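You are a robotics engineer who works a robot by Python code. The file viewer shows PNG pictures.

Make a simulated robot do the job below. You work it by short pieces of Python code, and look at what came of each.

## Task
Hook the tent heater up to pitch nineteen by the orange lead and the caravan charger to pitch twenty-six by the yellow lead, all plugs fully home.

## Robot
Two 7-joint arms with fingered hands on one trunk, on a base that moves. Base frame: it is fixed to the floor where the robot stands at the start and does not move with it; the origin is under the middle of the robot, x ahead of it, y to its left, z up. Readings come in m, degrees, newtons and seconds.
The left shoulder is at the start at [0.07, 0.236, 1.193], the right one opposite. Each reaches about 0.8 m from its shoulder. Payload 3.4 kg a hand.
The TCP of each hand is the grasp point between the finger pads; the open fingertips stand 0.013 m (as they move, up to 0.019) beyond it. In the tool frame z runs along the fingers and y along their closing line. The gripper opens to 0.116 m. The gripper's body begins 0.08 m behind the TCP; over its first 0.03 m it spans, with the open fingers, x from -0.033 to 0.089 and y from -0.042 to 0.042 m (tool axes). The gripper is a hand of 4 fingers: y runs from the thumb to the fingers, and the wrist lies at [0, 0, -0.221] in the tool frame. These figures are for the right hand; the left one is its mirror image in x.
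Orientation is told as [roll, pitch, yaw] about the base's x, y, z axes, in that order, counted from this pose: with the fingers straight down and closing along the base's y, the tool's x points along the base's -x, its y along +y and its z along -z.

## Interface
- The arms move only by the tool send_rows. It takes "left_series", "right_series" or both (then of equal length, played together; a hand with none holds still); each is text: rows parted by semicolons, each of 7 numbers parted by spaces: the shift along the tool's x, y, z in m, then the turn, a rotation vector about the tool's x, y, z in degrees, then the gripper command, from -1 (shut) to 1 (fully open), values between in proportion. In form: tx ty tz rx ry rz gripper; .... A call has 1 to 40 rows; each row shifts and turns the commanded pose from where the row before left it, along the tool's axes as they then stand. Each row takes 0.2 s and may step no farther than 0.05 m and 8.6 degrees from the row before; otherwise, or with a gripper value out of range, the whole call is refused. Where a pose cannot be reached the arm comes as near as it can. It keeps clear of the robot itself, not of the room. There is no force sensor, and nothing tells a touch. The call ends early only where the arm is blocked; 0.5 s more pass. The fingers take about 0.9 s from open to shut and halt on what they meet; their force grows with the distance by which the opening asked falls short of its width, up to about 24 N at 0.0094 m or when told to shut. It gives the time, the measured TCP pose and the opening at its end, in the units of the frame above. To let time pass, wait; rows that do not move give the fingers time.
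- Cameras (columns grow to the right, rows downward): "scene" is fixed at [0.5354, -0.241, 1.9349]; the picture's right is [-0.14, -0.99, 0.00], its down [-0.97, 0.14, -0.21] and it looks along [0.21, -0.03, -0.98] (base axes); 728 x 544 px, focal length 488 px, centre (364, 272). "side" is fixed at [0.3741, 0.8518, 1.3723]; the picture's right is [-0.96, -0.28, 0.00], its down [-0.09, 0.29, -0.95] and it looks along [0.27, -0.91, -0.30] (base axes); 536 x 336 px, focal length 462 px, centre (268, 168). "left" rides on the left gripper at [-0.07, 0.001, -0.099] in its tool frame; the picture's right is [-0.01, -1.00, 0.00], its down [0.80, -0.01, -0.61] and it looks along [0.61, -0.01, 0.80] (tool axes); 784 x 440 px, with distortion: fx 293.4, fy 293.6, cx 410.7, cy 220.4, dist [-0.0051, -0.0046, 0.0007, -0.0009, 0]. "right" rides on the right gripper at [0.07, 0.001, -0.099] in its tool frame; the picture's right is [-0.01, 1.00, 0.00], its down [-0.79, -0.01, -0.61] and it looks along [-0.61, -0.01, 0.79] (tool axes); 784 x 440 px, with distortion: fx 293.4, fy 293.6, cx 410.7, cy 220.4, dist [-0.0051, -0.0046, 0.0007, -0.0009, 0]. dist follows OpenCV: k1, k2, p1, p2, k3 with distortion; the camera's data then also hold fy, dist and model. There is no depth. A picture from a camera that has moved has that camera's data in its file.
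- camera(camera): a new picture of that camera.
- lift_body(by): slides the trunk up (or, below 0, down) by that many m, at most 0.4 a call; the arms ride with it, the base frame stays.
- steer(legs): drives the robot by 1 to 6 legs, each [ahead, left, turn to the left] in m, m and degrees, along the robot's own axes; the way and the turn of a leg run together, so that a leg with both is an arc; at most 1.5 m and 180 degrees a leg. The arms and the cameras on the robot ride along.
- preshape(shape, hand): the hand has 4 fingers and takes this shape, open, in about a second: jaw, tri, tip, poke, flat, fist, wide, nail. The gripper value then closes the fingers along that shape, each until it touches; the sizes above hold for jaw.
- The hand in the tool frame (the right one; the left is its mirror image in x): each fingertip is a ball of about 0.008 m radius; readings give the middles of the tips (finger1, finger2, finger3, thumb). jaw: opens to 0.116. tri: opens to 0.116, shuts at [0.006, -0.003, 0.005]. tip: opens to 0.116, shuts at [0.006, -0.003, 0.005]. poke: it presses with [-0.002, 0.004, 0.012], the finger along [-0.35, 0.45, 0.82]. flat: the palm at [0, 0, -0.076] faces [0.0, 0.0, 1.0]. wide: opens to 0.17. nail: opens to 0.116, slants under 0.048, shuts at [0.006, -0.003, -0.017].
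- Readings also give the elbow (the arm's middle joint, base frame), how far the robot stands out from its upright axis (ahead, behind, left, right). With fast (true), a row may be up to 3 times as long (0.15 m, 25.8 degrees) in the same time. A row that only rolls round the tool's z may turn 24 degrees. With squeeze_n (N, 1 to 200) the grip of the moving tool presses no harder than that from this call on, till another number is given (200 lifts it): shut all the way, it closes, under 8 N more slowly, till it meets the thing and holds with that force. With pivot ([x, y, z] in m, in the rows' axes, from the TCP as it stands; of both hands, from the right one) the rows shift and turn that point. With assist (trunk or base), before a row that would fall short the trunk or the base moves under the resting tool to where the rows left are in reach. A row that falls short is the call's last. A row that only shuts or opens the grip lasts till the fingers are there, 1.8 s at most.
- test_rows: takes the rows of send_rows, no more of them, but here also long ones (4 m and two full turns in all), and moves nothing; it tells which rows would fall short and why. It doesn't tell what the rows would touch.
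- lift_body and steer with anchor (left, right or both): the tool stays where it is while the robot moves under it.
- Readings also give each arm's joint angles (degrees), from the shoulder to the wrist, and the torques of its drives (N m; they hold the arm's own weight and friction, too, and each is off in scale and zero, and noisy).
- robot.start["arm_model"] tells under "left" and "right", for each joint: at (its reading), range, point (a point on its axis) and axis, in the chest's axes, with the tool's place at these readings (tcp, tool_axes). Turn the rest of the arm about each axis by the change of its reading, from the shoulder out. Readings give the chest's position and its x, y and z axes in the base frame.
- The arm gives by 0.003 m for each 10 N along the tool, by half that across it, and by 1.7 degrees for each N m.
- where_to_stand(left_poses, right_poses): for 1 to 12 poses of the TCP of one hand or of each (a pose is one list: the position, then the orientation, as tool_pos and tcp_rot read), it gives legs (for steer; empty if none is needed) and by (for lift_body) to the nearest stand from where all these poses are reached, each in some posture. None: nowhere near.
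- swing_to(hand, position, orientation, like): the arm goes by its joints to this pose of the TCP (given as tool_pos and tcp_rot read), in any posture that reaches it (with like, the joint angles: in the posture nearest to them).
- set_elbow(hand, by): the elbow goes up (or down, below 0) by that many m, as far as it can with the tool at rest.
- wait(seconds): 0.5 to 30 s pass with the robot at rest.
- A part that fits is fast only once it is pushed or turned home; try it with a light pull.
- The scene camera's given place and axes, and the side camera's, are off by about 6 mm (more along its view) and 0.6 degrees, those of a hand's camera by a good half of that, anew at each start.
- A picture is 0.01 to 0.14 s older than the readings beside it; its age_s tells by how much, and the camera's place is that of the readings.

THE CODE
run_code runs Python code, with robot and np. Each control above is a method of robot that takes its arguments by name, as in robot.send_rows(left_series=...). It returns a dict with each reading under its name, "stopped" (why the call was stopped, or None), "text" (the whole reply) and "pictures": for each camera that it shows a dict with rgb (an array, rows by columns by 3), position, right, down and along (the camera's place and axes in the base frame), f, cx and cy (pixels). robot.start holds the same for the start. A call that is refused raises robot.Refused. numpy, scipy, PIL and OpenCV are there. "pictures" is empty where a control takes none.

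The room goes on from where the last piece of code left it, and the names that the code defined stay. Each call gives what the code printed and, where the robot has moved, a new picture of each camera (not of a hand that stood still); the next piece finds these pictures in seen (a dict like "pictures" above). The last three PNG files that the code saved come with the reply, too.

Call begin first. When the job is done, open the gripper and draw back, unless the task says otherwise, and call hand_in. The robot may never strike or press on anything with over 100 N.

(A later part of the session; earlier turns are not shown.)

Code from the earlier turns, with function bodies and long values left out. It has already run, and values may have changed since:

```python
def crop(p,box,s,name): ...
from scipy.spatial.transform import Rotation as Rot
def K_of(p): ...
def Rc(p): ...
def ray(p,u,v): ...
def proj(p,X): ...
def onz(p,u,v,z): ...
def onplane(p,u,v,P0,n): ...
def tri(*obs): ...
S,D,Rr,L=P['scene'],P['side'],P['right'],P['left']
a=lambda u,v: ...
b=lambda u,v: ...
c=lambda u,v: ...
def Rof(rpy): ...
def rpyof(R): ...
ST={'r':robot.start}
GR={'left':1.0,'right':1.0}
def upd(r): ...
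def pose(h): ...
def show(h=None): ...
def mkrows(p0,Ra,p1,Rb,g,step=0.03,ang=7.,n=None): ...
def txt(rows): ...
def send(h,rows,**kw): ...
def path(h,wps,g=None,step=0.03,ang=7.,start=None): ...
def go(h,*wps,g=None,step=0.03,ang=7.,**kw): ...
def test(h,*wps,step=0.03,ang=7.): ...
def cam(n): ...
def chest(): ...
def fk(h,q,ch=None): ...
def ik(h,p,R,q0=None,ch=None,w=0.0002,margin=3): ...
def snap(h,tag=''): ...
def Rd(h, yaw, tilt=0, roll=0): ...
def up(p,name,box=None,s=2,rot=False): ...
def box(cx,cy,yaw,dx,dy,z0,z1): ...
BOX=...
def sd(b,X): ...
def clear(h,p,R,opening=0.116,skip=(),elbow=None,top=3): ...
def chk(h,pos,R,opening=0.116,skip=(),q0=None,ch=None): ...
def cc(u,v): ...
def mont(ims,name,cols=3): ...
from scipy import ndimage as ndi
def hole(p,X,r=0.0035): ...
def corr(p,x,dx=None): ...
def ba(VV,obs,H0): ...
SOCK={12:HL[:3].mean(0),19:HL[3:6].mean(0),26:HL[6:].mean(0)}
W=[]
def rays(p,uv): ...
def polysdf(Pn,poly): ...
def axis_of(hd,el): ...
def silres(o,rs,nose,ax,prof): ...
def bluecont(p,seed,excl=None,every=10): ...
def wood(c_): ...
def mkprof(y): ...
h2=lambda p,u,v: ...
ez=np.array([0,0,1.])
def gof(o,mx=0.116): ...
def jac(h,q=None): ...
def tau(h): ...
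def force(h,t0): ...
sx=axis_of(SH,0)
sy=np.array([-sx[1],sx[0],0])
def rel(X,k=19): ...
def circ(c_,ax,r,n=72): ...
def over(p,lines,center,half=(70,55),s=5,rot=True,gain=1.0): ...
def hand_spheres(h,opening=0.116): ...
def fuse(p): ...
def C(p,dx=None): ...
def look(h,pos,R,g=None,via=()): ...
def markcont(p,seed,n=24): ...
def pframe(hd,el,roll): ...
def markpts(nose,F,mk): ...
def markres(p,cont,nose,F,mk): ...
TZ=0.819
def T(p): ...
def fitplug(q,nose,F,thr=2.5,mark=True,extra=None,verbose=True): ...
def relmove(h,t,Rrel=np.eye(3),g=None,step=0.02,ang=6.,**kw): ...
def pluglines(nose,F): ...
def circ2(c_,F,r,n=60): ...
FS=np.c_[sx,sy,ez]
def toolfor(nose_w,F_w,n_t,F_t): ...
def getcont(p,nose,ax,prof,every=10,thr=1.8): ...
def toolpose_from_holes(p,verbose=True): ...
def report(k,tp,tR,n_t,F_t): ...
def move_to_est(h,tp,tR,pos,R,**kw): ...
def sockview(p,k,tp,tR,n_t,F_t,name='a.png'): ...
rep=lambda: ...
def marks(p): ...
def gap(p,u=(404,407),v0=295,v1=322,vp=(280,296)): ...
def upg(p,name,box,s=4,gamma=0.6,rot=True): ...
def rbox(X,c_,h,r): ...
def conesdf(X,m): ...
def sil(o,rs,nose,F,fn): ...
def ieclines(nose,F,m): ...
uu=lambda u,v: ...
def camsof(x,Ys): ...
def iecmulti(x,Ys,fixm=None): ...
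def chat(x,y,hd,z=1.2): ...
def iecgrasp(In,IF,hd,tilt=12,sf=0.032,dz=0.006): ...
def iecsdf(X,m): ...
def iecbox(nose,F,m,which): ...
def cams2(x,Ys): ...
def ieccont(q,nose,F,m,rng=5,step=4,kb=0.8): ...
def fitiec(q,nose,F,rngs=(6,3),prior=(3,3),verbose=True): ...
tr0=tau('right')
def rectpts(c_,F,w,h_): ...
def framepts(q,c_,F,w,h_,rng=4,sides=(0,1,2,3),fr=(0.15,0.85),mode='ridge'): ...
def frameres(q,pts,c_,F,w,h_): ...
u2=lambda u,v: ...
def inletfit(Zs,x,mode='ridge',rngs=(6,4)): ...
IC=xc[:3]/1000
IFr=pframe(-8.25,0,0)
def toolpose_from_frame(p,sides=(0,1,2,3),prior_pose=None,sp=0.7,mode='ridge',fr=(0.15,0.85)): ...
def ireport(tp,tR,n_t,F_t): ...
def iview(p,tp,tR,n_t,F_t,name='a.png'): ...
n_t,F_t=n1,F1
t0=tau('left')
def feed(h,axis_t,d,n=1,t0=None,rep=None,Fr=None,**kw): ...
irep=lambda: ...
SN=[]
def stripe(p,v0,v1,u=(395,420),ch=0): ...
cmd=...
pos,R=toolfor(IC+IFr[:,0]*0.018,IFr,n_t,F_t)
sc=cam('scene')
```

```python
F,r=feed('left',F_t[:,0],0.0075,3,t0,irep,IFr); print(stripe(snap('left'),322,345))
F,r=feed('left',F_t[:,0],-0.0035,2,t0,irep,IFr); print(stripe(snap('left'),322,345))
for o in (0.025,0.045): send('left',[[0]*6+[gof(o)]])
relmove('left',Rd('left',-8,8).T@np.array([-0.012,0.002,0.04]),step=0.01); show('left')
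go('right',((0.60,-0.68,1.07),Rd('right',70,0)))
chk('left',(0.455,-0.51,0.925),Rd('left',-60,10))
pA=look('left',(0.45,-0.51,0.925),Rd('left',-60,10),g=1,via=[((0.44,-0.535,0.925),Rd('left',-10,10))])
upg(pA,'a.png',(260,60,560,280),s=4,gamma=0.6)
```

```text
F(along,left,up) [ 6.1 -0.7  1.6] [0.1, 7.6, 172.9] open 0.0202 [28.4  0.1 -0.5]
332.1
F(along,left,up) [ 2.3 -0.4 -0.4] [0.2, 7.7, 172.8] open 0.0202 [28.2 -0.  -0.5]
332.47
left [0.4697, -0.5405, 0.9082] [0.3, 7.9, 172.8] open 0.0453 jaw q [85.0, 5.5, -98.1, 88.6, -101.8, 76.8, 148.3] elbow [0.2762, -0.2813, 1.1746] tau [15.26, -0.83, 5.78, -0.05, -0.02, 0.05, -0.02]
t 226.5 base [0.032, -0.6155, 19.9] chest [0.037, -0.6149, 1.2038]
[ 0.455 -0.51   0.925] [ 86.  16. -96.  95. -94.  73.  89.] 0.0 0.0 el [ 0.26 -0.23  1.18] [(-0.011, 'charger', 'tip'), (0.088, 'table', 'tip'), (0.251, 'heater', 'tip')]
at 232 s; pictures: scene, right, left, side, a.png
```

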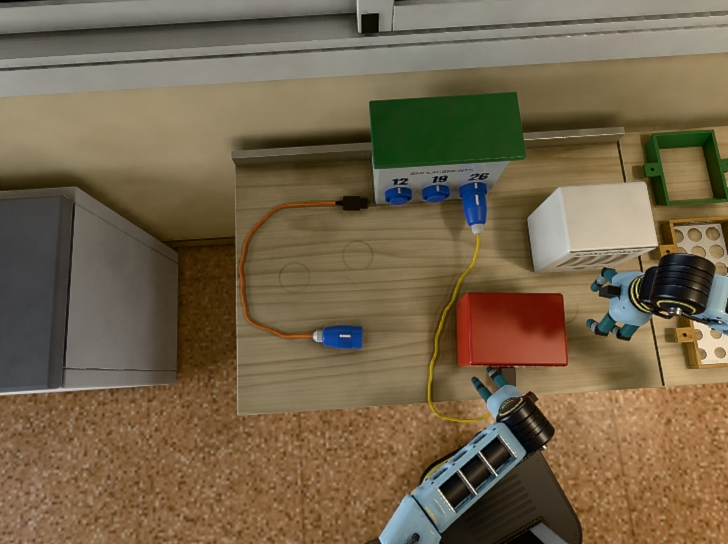

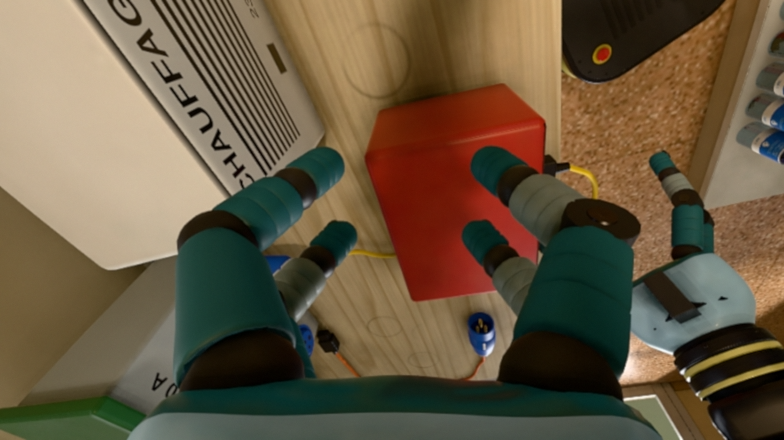

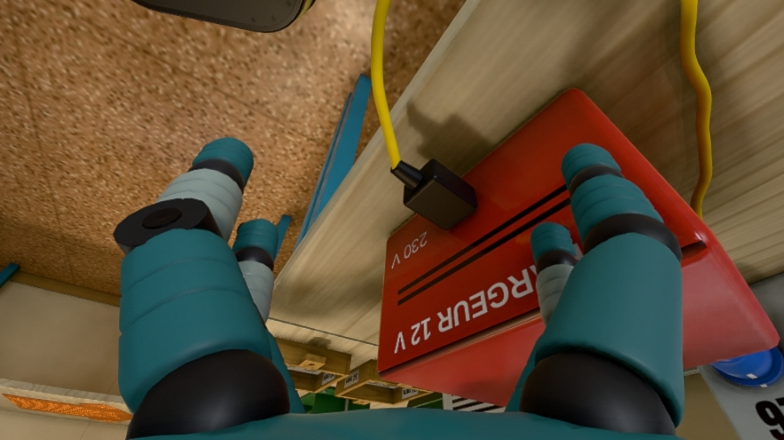

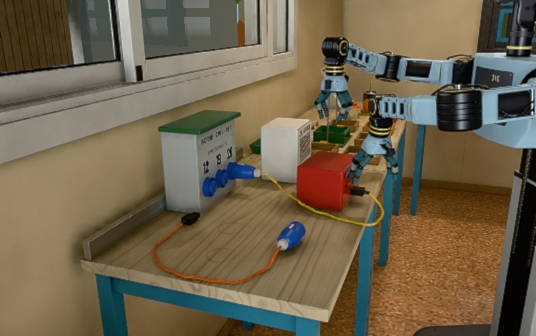

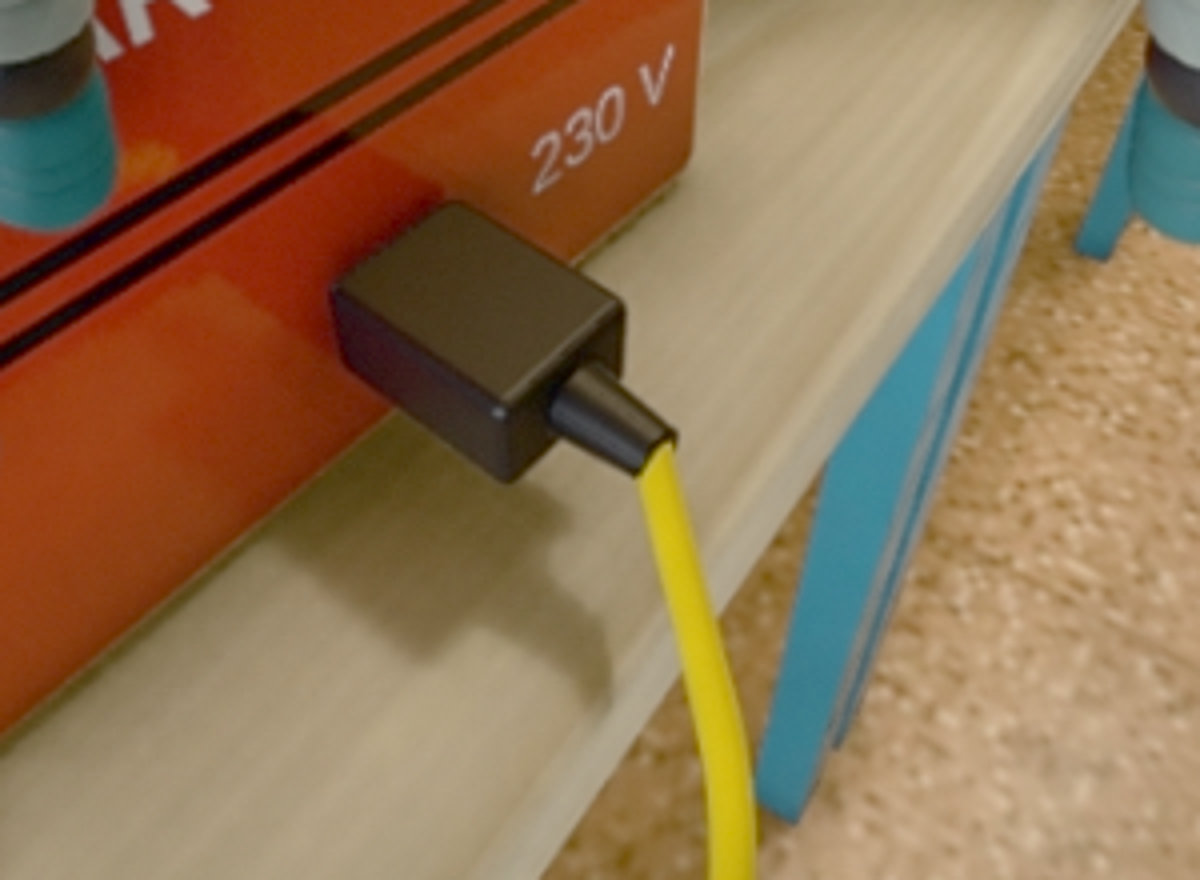

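```python
go('left',((0.42,-0.505,0.935),None),((0.43,-0.45,1.03),Rd('left',-70,5)))
sc2=cam('scene')
def redbox(p):
    im=p['rgb'][285:380,450:575].astype(int); m=(im[...,0]>1.8*im[...,1])&(im[...,0]>60); lab,n=ndi.label(m); k=np.argmax(ndi.sum(m,lab,range(1,n+1)))+1; m=ndi.binary_fill_holes(lab==k)
    g=p['rgb'][285:305,475:500].astype(float); e=(g[...,0]-g[...,1]).mean(1); th=(e[:3].mean()+e[-3:].mean())/2; j=np.where(e>th)[0][0]
    return np.array(ndi.center_of_mass(m))[::-1].round(2)+[450,285],round(285+j-1+(th-e[j-1])/(e[j]-e[j-1]),2)
print(redbox(S),redbox(sc),redbox(sc2))
BOX['charger']=box(0.578+0.0095,-0.5555-0.0015,-8.3,0.148,0.2,TZ,0.951)
def safe(h,wps,opening=None,lim=0.01,skip=(),step=0.02,ang=6):
    # clearance along the whole way
    p,R=pose(h); q=ST['r'][h+'_joint angles']; worst=(9,); opening=ST['r'][h+'_opening'] if opening is None else opening
    for pos,R1 in wps:
        pos=np.array(pos,float); R1=R if R1 is None else R1; rv=Rot.from_matrix(R.T@R1).as_rotvec()
        for t in (0.25,0.5,0.75,1):
            pp=p+(pos-p)*t; RR=R@Rot.from_rotvec(rv*t).as_matrix(); c_=clear(h,pp,RR,opening,skip)[0]
            if c_[0]<worst[0]: worst=c_+(pp.round(3),)
        p,R=pos,R1; q,e,ea,_=ik(h,pos,R1,q0=q)
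        if e>0.002 or ea>1: print('REACH?',pos,e,ea)
    print('worst',worst,'q',q.round(0)); assert worst[0]>=lim,'too near'
def sgo(h,*wps,g=None,opening=None,lim=0.01,skip=(),**kw):
    if opening is None and g is not None: opening=max((g+1)/2*0.116,ST['r'][h+'_opening'])
    safe(h,wps,opening,lim,skip); return go(h,*wps,g=g,**kw)
sgo('right',((0.55,-0.78,1.07),Rd('right',50,5)),g=1)
show()
```

```text
(array([511.24, 333.79]), np.float64(296.7)) (array([500.77, 334.68]), np.float64(292.35)) (array([510.62, 329.46]), np.float64(292.07))
worst (0.07, 'heater', 'tip', array([ 0.587, -0.706,  1.07 ])) q [ 86.  76. -70. 112. -85. 101.  97.]
left [0.4297, -0.4524, 1.0315] [-0.1, 5.0, 109.6] open 0.1146 jaw q [97.1, 25.7, -89.1, 102.0, -81.9, 87.5, 76.5] elbow [0.2311, -0.1947, 1.2313] tau [14.22, 0.23, 5.58, -1.18, -0.03, -0.01, 0.01]
right [0.5485, -0.7805, 1.0688] [-0.2, -5.0, 49.9] open 0.1149 jaw q [83.7, 75.6, -66.8, 113.4, -85.6, 101.2, 97.7] elbow [0.355, -1.0264, 1.2035] tau [9.16, 0.37, 6.8, -0.39, 0.11, -0.07, -0.05]
t 234.8 base [0.032, -0.6155, 19.9] chest [0.0355, -0.6153, 1.202]
at 235 s; pictures: scene, right, left, side
```

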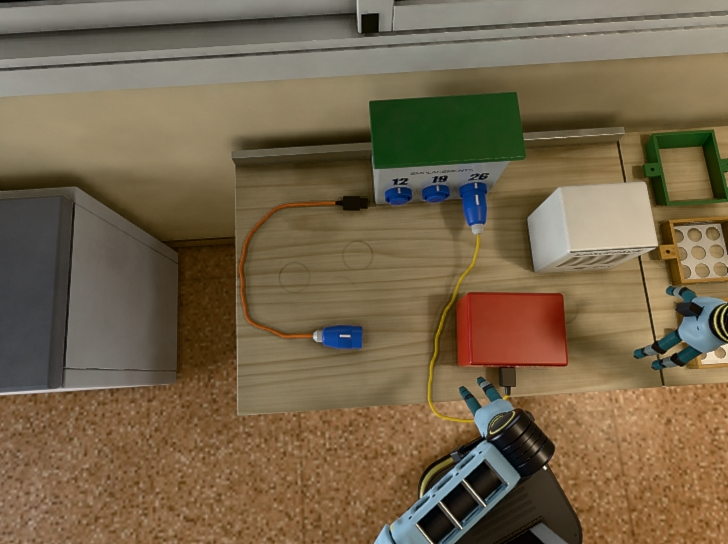

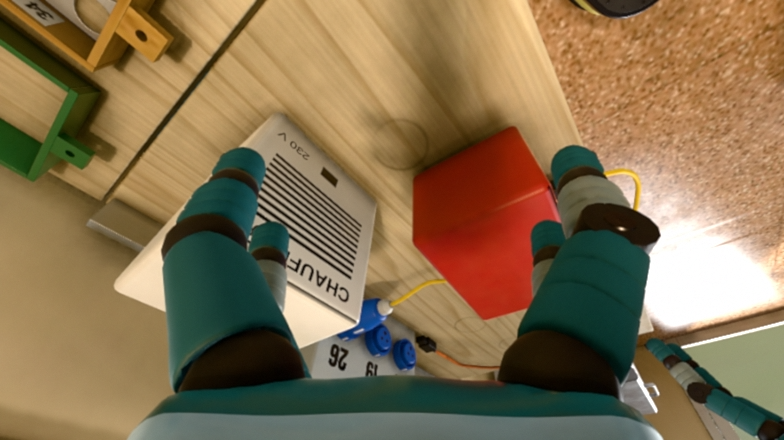

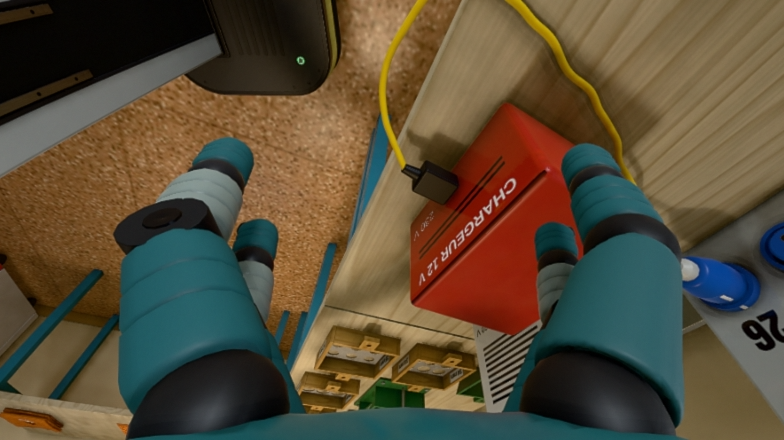

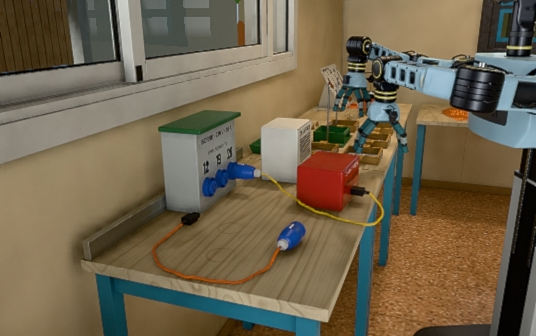

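```python
upd(robot.steer(legs=[[0,0,-25],[0.175,0.181,0]])); show()
On=np.r_[onz(S,362,338,0.845)[:2]+[0.004,0.006],0.8455]; print(On)
sgo('left',((0.62,-0.30,1.02),Rd('left',-97,15)),((0.622,-0.20,0.92),Rd('left',-97,20)))
upd(robot.wait(seconds=0.5)); p=snap('left'); 
# first guess from the earlier close view
q=C(W[2]); OF=pframe(-97,0,0); mk_=onz(q,353/2,214/2,0.8712); On=mk_+OF[:,0]*0.037-ez*0.0263; print(On)
On,OF,c_=fitplug(C(p),On,OF,thr=4); print(On,Rot.from_matrix(OF).as_euler('xyz',degrees=True))
over(C(p),pluglines(On,OF),(410,160),half=(200,140),s=3,gain=1.5).save('a.png')
```

```text
left [0.6519, -0.4633, 1.0303] [0.1, 5.0, 84.7] open 0.1146 jaw q [97.1, 25.7, -89.1, 102.1, -81.9, 87.5, 76.6] elbow [0.5789, -0.1504, 1.235] tau [15.34, -0.35, 5.98, -0.47, -0.02, -0.04, 0.01]
right [0.6212, -0.8136, 1.0697] [-0.2, -4.9, 25.1] open 0.1149 jaw q [83.7, 75.6, -66.8, 113.3, -85.5, 101.4, 97.6] elbow [0.339, -0.9553, 1.2033] tau [8.84, 1.23, 7.39, -0.15, 0.12, -0.18, -0.08]
t 238.4 base [0.2219, -0.444, -5.6] chest [0.2261, -0.4454, 1.202]
[ 0.6222 -0.2422  0.8455]
worst (0.068, 'charger', 'tip', array([ 0.644, -0.422,  1.028])) q [ 83.  85. -97. 120. -80.  68.  29.]
[ 0.6234 -0.2427  0.8449]
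fit n 130 rms 0.69 sig [0.06 0.14 0.14 0.15 0.12 0.07]
[ 0.6216 -0.2439  0.8451] [ -0.1698  -0.5223 -99.4489]
at 242 s; pictures: scene, right, left, side, a.png
```

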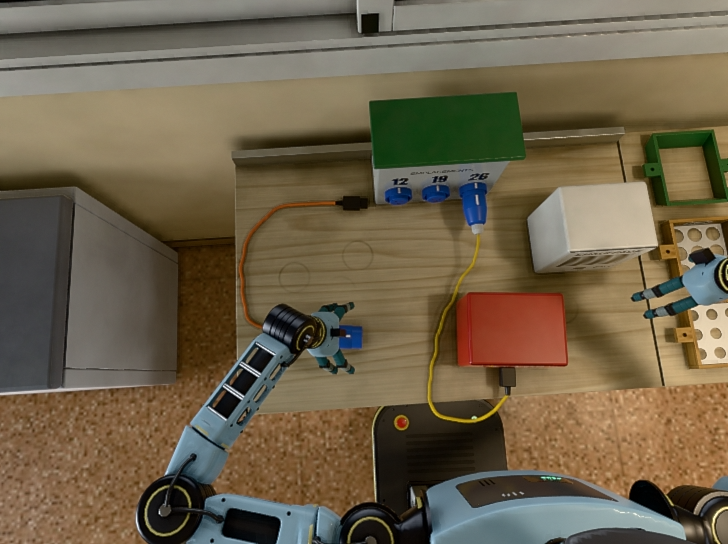

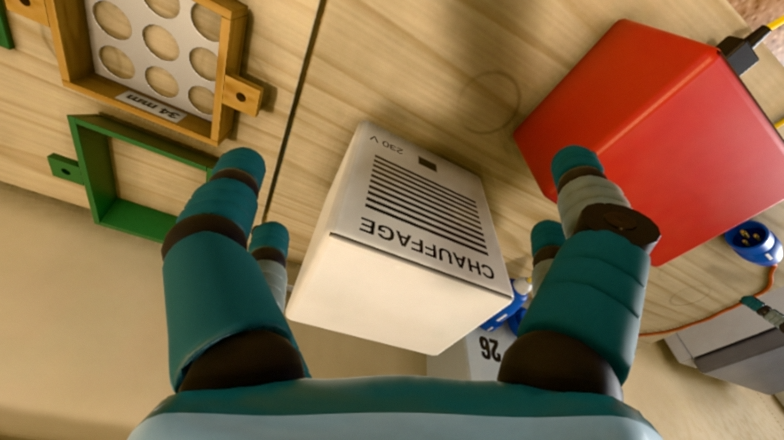

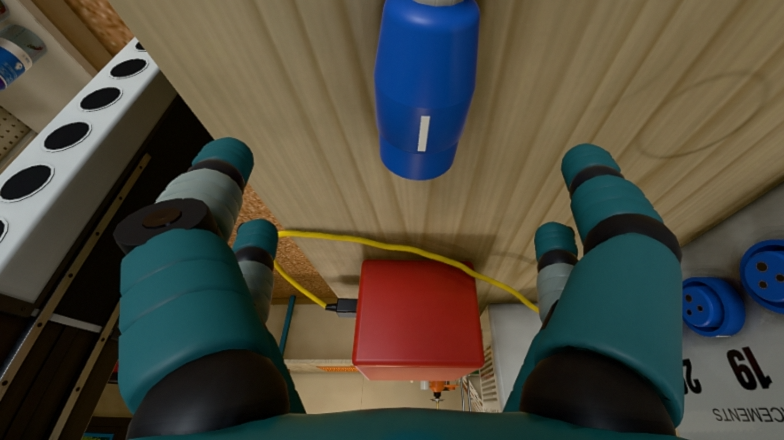

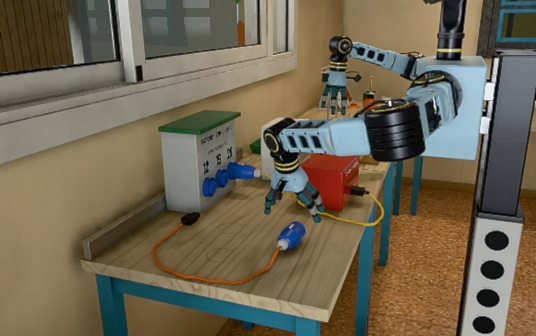

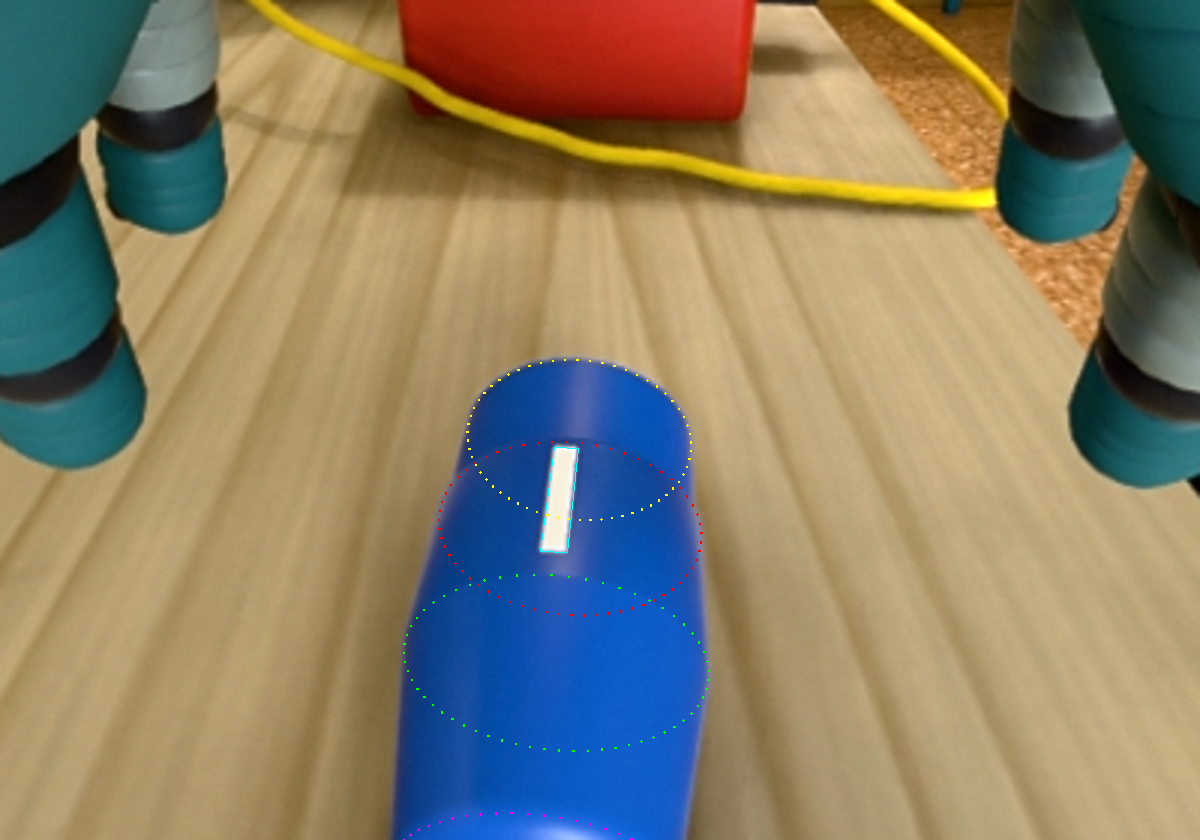

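```python
ohd=-99.45; OF=pframe(ohd,0,0); On[2]=0.8452
Rg=Rd('left',ohd,20); pg=On-OF[:,0]*0.052-Rg[:,2]*0.005
sgo('left',(pg+ez*0.05,Rg),g=gof(0.08)); sgo('left',(pg+ez*0.005,Rg),step=0.015,lim=0.005); upd(robot.wait(seconds=0.5)); p=snap('left')
tp,tR=pose('left'); n_t,F_t,c_=fitplug(T(p),tR.T@(On-tp),tR.T@OF); nw,Fw=Rg.T@(On-pg),Rg.T@OF
print('got',n_t,'want',nw,'rot',np.degrees(Rot.from_matrix(Fw.T@F_t).as_rotvec()))
relmove('left',n_t-nw,step=0.004); upd(robot.wait(seconds=0.5)); p=snap('left'); n_t,F_t,c_=fitplug(T(p),nw,F_t); print('got',n_t)
assert np.linalg.norm(n_t-nw)<0.0015
send('left',[[0]*6+[gof(0.056)]]); r=send('left',[[0]*6+[-1]]); upd(robot.wait(seconds=0.5)); show('left'); print(ST['r']['left_fingertips'])
p=snap('left'); n_t,F_t,c_=fitplug(T(p),n_t,F_t); print('held',n_t,'rot',np.degrees(Rot.from_matrix(Fw.T@F_t).as_rotvec()))
over(T(p),pluglines(n_t,F_t),(410,220),half=(200,160),s=3,gain=1.5).save('a.png')
```

```text
worst (0.06, 'table', 'tip', array([ 0.63 , -0.191,  0.9  ])) q [ 75.  83. -92. 116. -80.  67.  24.]
worst (0.015, 'table', 'tip', array([ 0.63 , -0.191,  0.855])) q [ 71.  80. -95. 112. -83.  61.  22.]
fit n 130 rms 0.6 sig [0.1  0.06 0.09 0.15 0.09 0.06]
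got [0.0455 0.0027 0.0262] want [0.0489 0.     0.0228] rot [-0.2422 -0.6687 -0.2232]
fit n 131 rms 0.56 sig [0.1  0.06 0.09 0.16 0.09 0.07]
got [0.0488 0.0004 0.0227]
left [0.63, -0.1906, 0.8483] [-0.2, 20.1, 80.7] open 0.0414 jaw q [69.5, 80.5, -94.4, 112.2, -83.3, 59.5, 21.6] elbow [0.4083, 0.0383, 1.1764] tau [8.83, 2.22, 5.65, 0.98, 0.18, -0.11, 0.03]
t 249.1 base [0.2219, -0.444, -5.6] chest [0.225, -0.4444, 1.2021]
[[-0.019, 0.0283, 0.0037], [0.0185, 0.0307, 0.0033], [0.0189, -0.0309, 0.005], [-0.0197, -0.0261, 0.0037]]
fit n 86 rms 0.85 sig [0.15 0.07 0.11 0.15 0.09 0.09]
held [ 0.049  -0.0001  0.0223] rot [ 0.0928 -0.5396  1.0767]
at 249 s; pictures: scene, left, side, a.png
```

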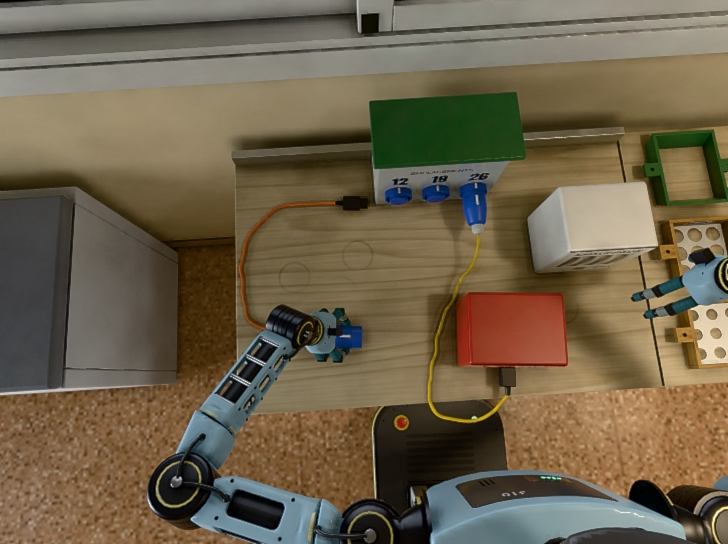

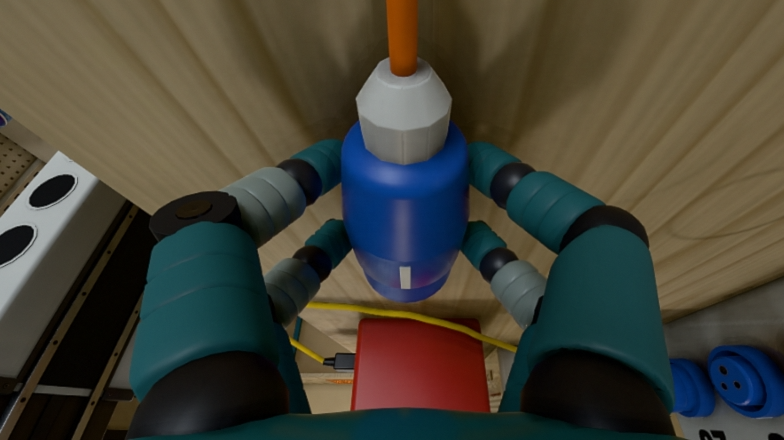

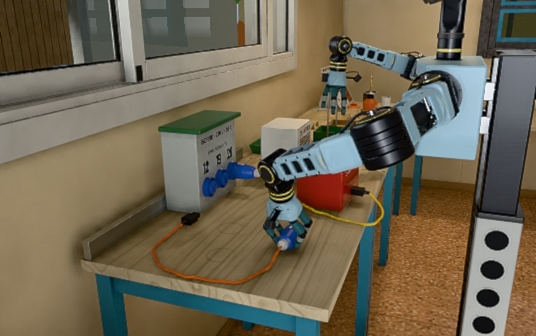

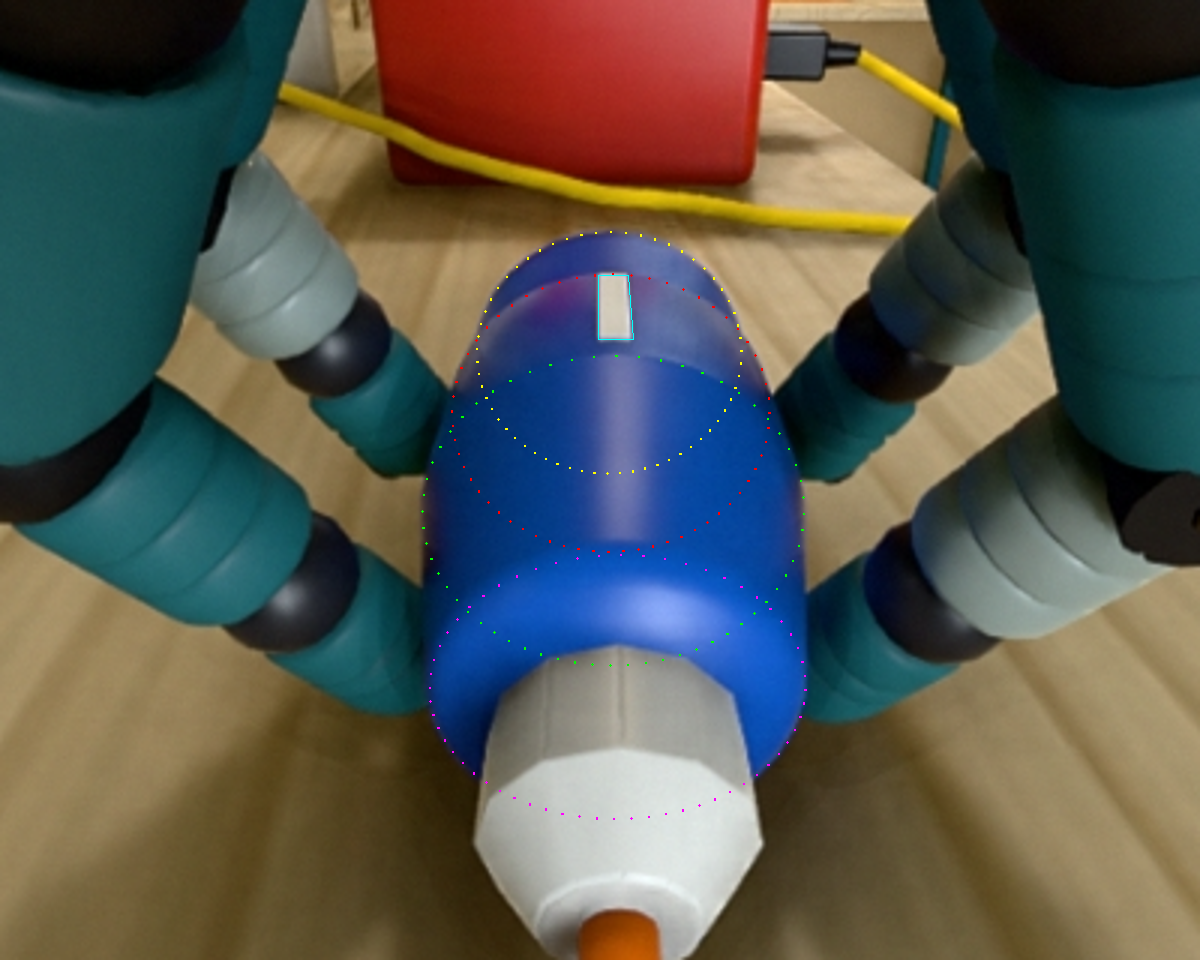

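```python
pos,R=toolfor(SOCK[19]-sx*0.04-ez*0.011,FS,n_t,F_t)
sgo('left',((0.635,-0.20,0.90),None),((0.72,-0.31,0.925),Rd('left',-55,20)),(pos+sy*0.04+ez*0.02-sx*0.01,Rd('left',-12,20)),(pos,R),opening=0.045,step=0.02,ang=5,lim=0.005)
upd(robot.wait(seconds=0.5)); show('left'); p=snap('left')
n1,F1,c_=fitplug(T(p),n_t,F_t); print(n1,n_t,np.degrees(Rot.from_matrix(F_t.T@F1).as_rotvec()))
tp,tR=toolpose_from_holes(p); report(19,tp,tR,n1,F1); report(19,tp,tR,n_t,F_t);
over(T(p),[(circ(SOCK[19]+sx*0.0085,sx,0.026)-tp)@tR,(circ(SOCK[19]+sx*0.0085,sx,0.031)-tp)@tR]+pluglines(n1,F1),(410,240),half=(150,130),s=4,gain=1.5).save('a.png')
```

```text
worst (0.012, 'yplug', 'fing', array([ 0.808, -0.443,  0.888])) q [  76.   19.  -89.   77. -120.   74.  152.]
left [0.8075, -0.4452, 0.886] [-0.3, 19.5, 174.5] open 0.0414 jaw q [79.6, 19.4, -94.4, 78.8, -116.3, 71.5, 154.7] elbow [0.5801, -0.1756, 1.1504] tau [17.46, -0.07, 5.95, 0.84, -0.2, -0.1, 0.02]
t 255.0 base [0.2219, -0.444, -5.6] chest [0.2255, -0.4479, 1.201]
fit n 63 rms 0.77 sig [0.16 0.08 0.15 0.15 0.19 0.09]
[ 0.0494 -0.0004  0.0215] [ 0.049  -0.0001  0.0223] [-0.087  -0.7131 -0.0347]
holes [3, 4] dx [-0.03  0.58 -0.45  0.03  0.04  0.04] res 0.34
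nose (along,left,up) mm [-40.33  -1.75 -11.48] roll,pitch,yaw [ 0.32 -0.74 -0.3 ]
nose (along,left,up) mm [-40.49  -1.96 -12.35] roll,pitch,yaw [ 0.41 -0.03 -0.26]
at 255 s; pictures: scene, left, side, a.png
```

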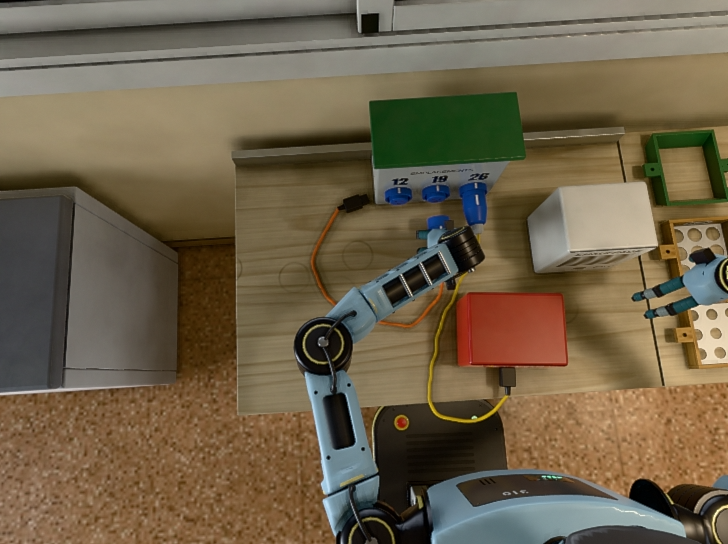

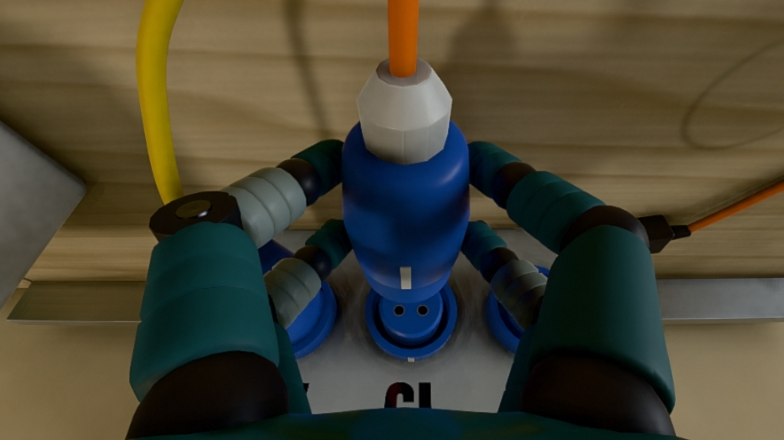

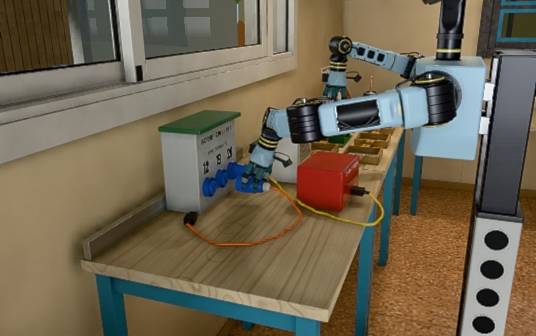

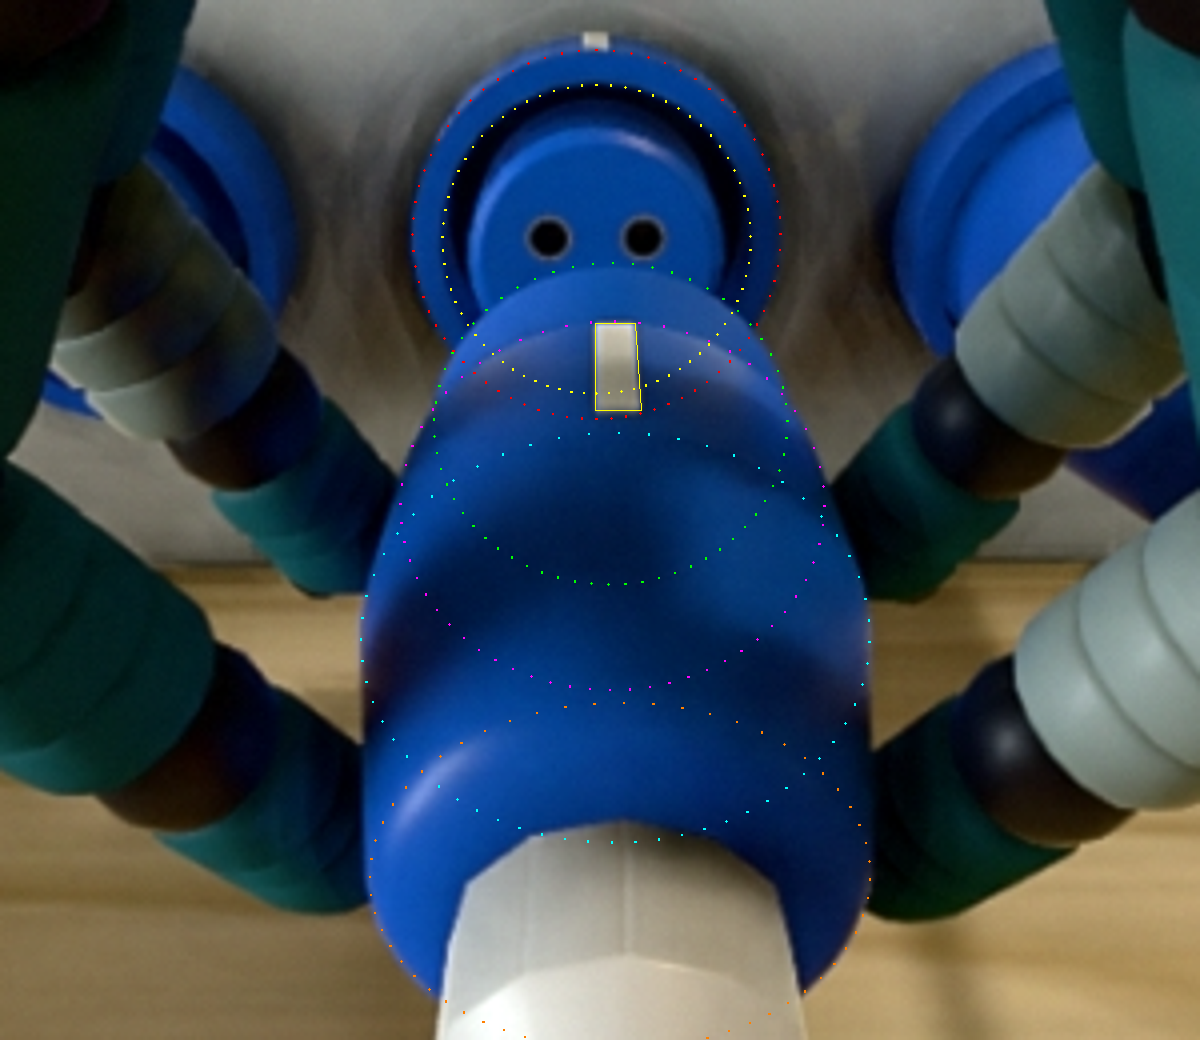

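```python
n_t,F_t=n1,F1
pos,R=toolfor(SOCK[19]-sx*0.028,FS,n_t,F_t); move_to_est('left',tp,tR,pos,R,step=0.008)
pos2,R=toolfor(SOCK[19]-sx*0.005,FS,n_t,F_t); move_to_est('left',pos,R,pos2,R,step=0.006); upd(robot.wait(seconds=0.5))
show('left'); t0=tau('left'); p=snap('left'); report(19,*pose('left'),n_t,F_t); sockview(p,19,pos2,R,n_t,F_t)
```

```text
left [0.8428, -0.4448, 0.9001] [0.1, 18.5, 175.1] open 0.0414 jaw q [80.4, 15.0, -92.1, 66.6, -112.3, 71.1, 146.3] elbow [0.585, -0.1991, 1.1539] tau [18.66, -0.15, 5.45, 0.58, -0.17, -0.12, 0.03]
t 258.7 base [0.2219, -0.444, -5.6] chest [0.2256, -0.4481, 1.201]
nose (along,left,up) mm [-5.46  1.23  1.47] roll,pitch,yaw [-0.07  0.25  0.14]
at 259 s; pictures: scene, left, side, a.png
```

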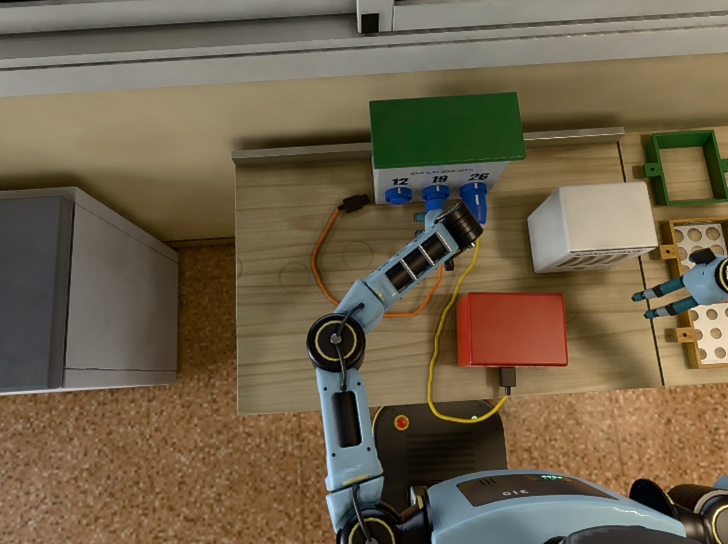

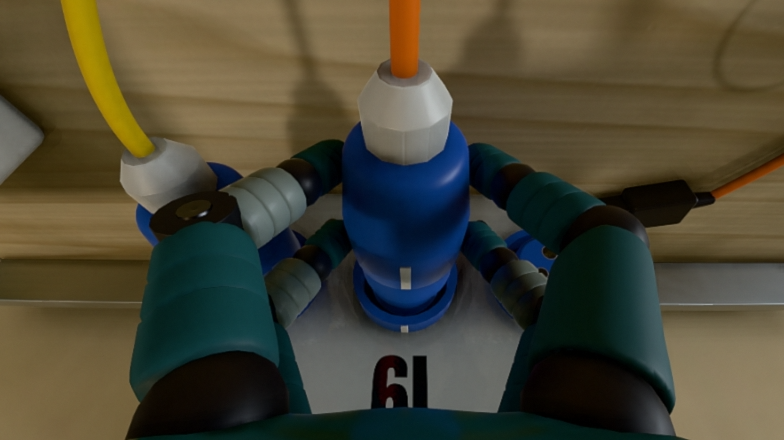

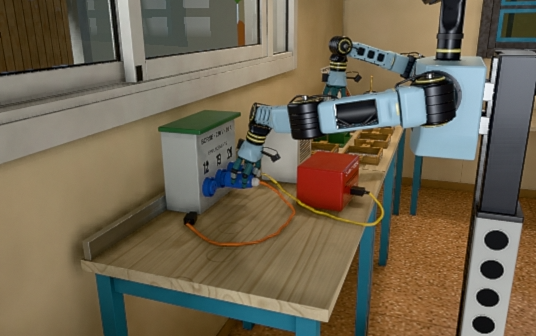

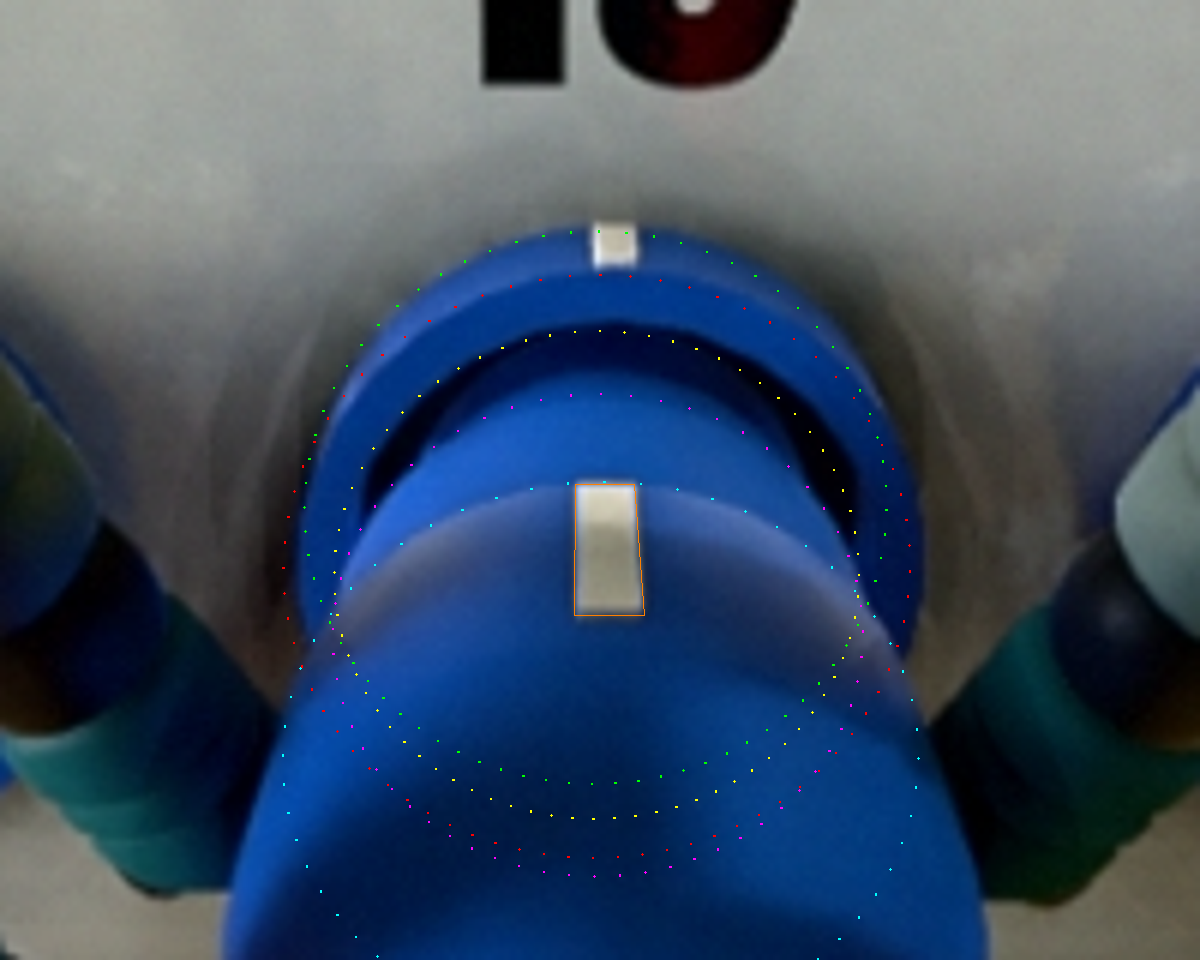

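```python
relmove('left',-F_t[:,1]*0.0013+F_t[:,2]*0.0002); upd(robot.wait(seconds=0.5)); p=snap('left'); sockview(p,19,pos2,R,n_t,F_t); t0=tau('left')
rep=lambda:(FS.T@(pose('left')[0]+pose('left')[1]@n_t-SOCK[19])*1000).round(1)
cmd=-0.005
for i in range(6):
    F,r=feed('left',F_t[:,0],0.004,2,t0,rep); cmd+=0.004
    if abs(F[0])>6 or r['stopped']: break
print(cmd); p=snap('left'); print(gap(p)); pos,R=toolfor(SOCK[19]+sx*cmd,FS,n_t,F_t); sockview(p,19,pos,R,n_t,F_t,'b.png')
```

```text
F(along,left,up) [ 0.6 -0.2 -0.2] [0.1, 18.5, 175.1] open 0.0414 [-2.4 -0.7 -0. ]
F(along,left,up) [ 0.5 -0.4 -0.4] [0.1, 18.5, 175.1] open 0.0414 [ 2.  -1.1  0.9]
F(along,left,up) [-0.5 -0.2  1.9] [0.1, 18.5, 175.1] open 0.0414 [ 6.9 -0.6  2. ]
F(along,left,up) [ 0.5 -0.5  0.2] [0.1, 18.5, 175.1] open 0.0414 [ 9.2 -0.5  1.6]
F(along,left,up) [-0.3 -0.1  2.9] [0.1, 18.5, 175.1] open 0.0414 [15.4 -0.7  2.1]
F(along,left,up) [ 0.9 -0.8  0.4] [0.1, 18.5, 175.1] open 0.0414 [17.6 -1.6  0.4]
0.019
(np.float64(289.06), np.float64(310.66), np.float64(21.6))
at 264 s; pictures: scene, left, side, a.png, b.png
```

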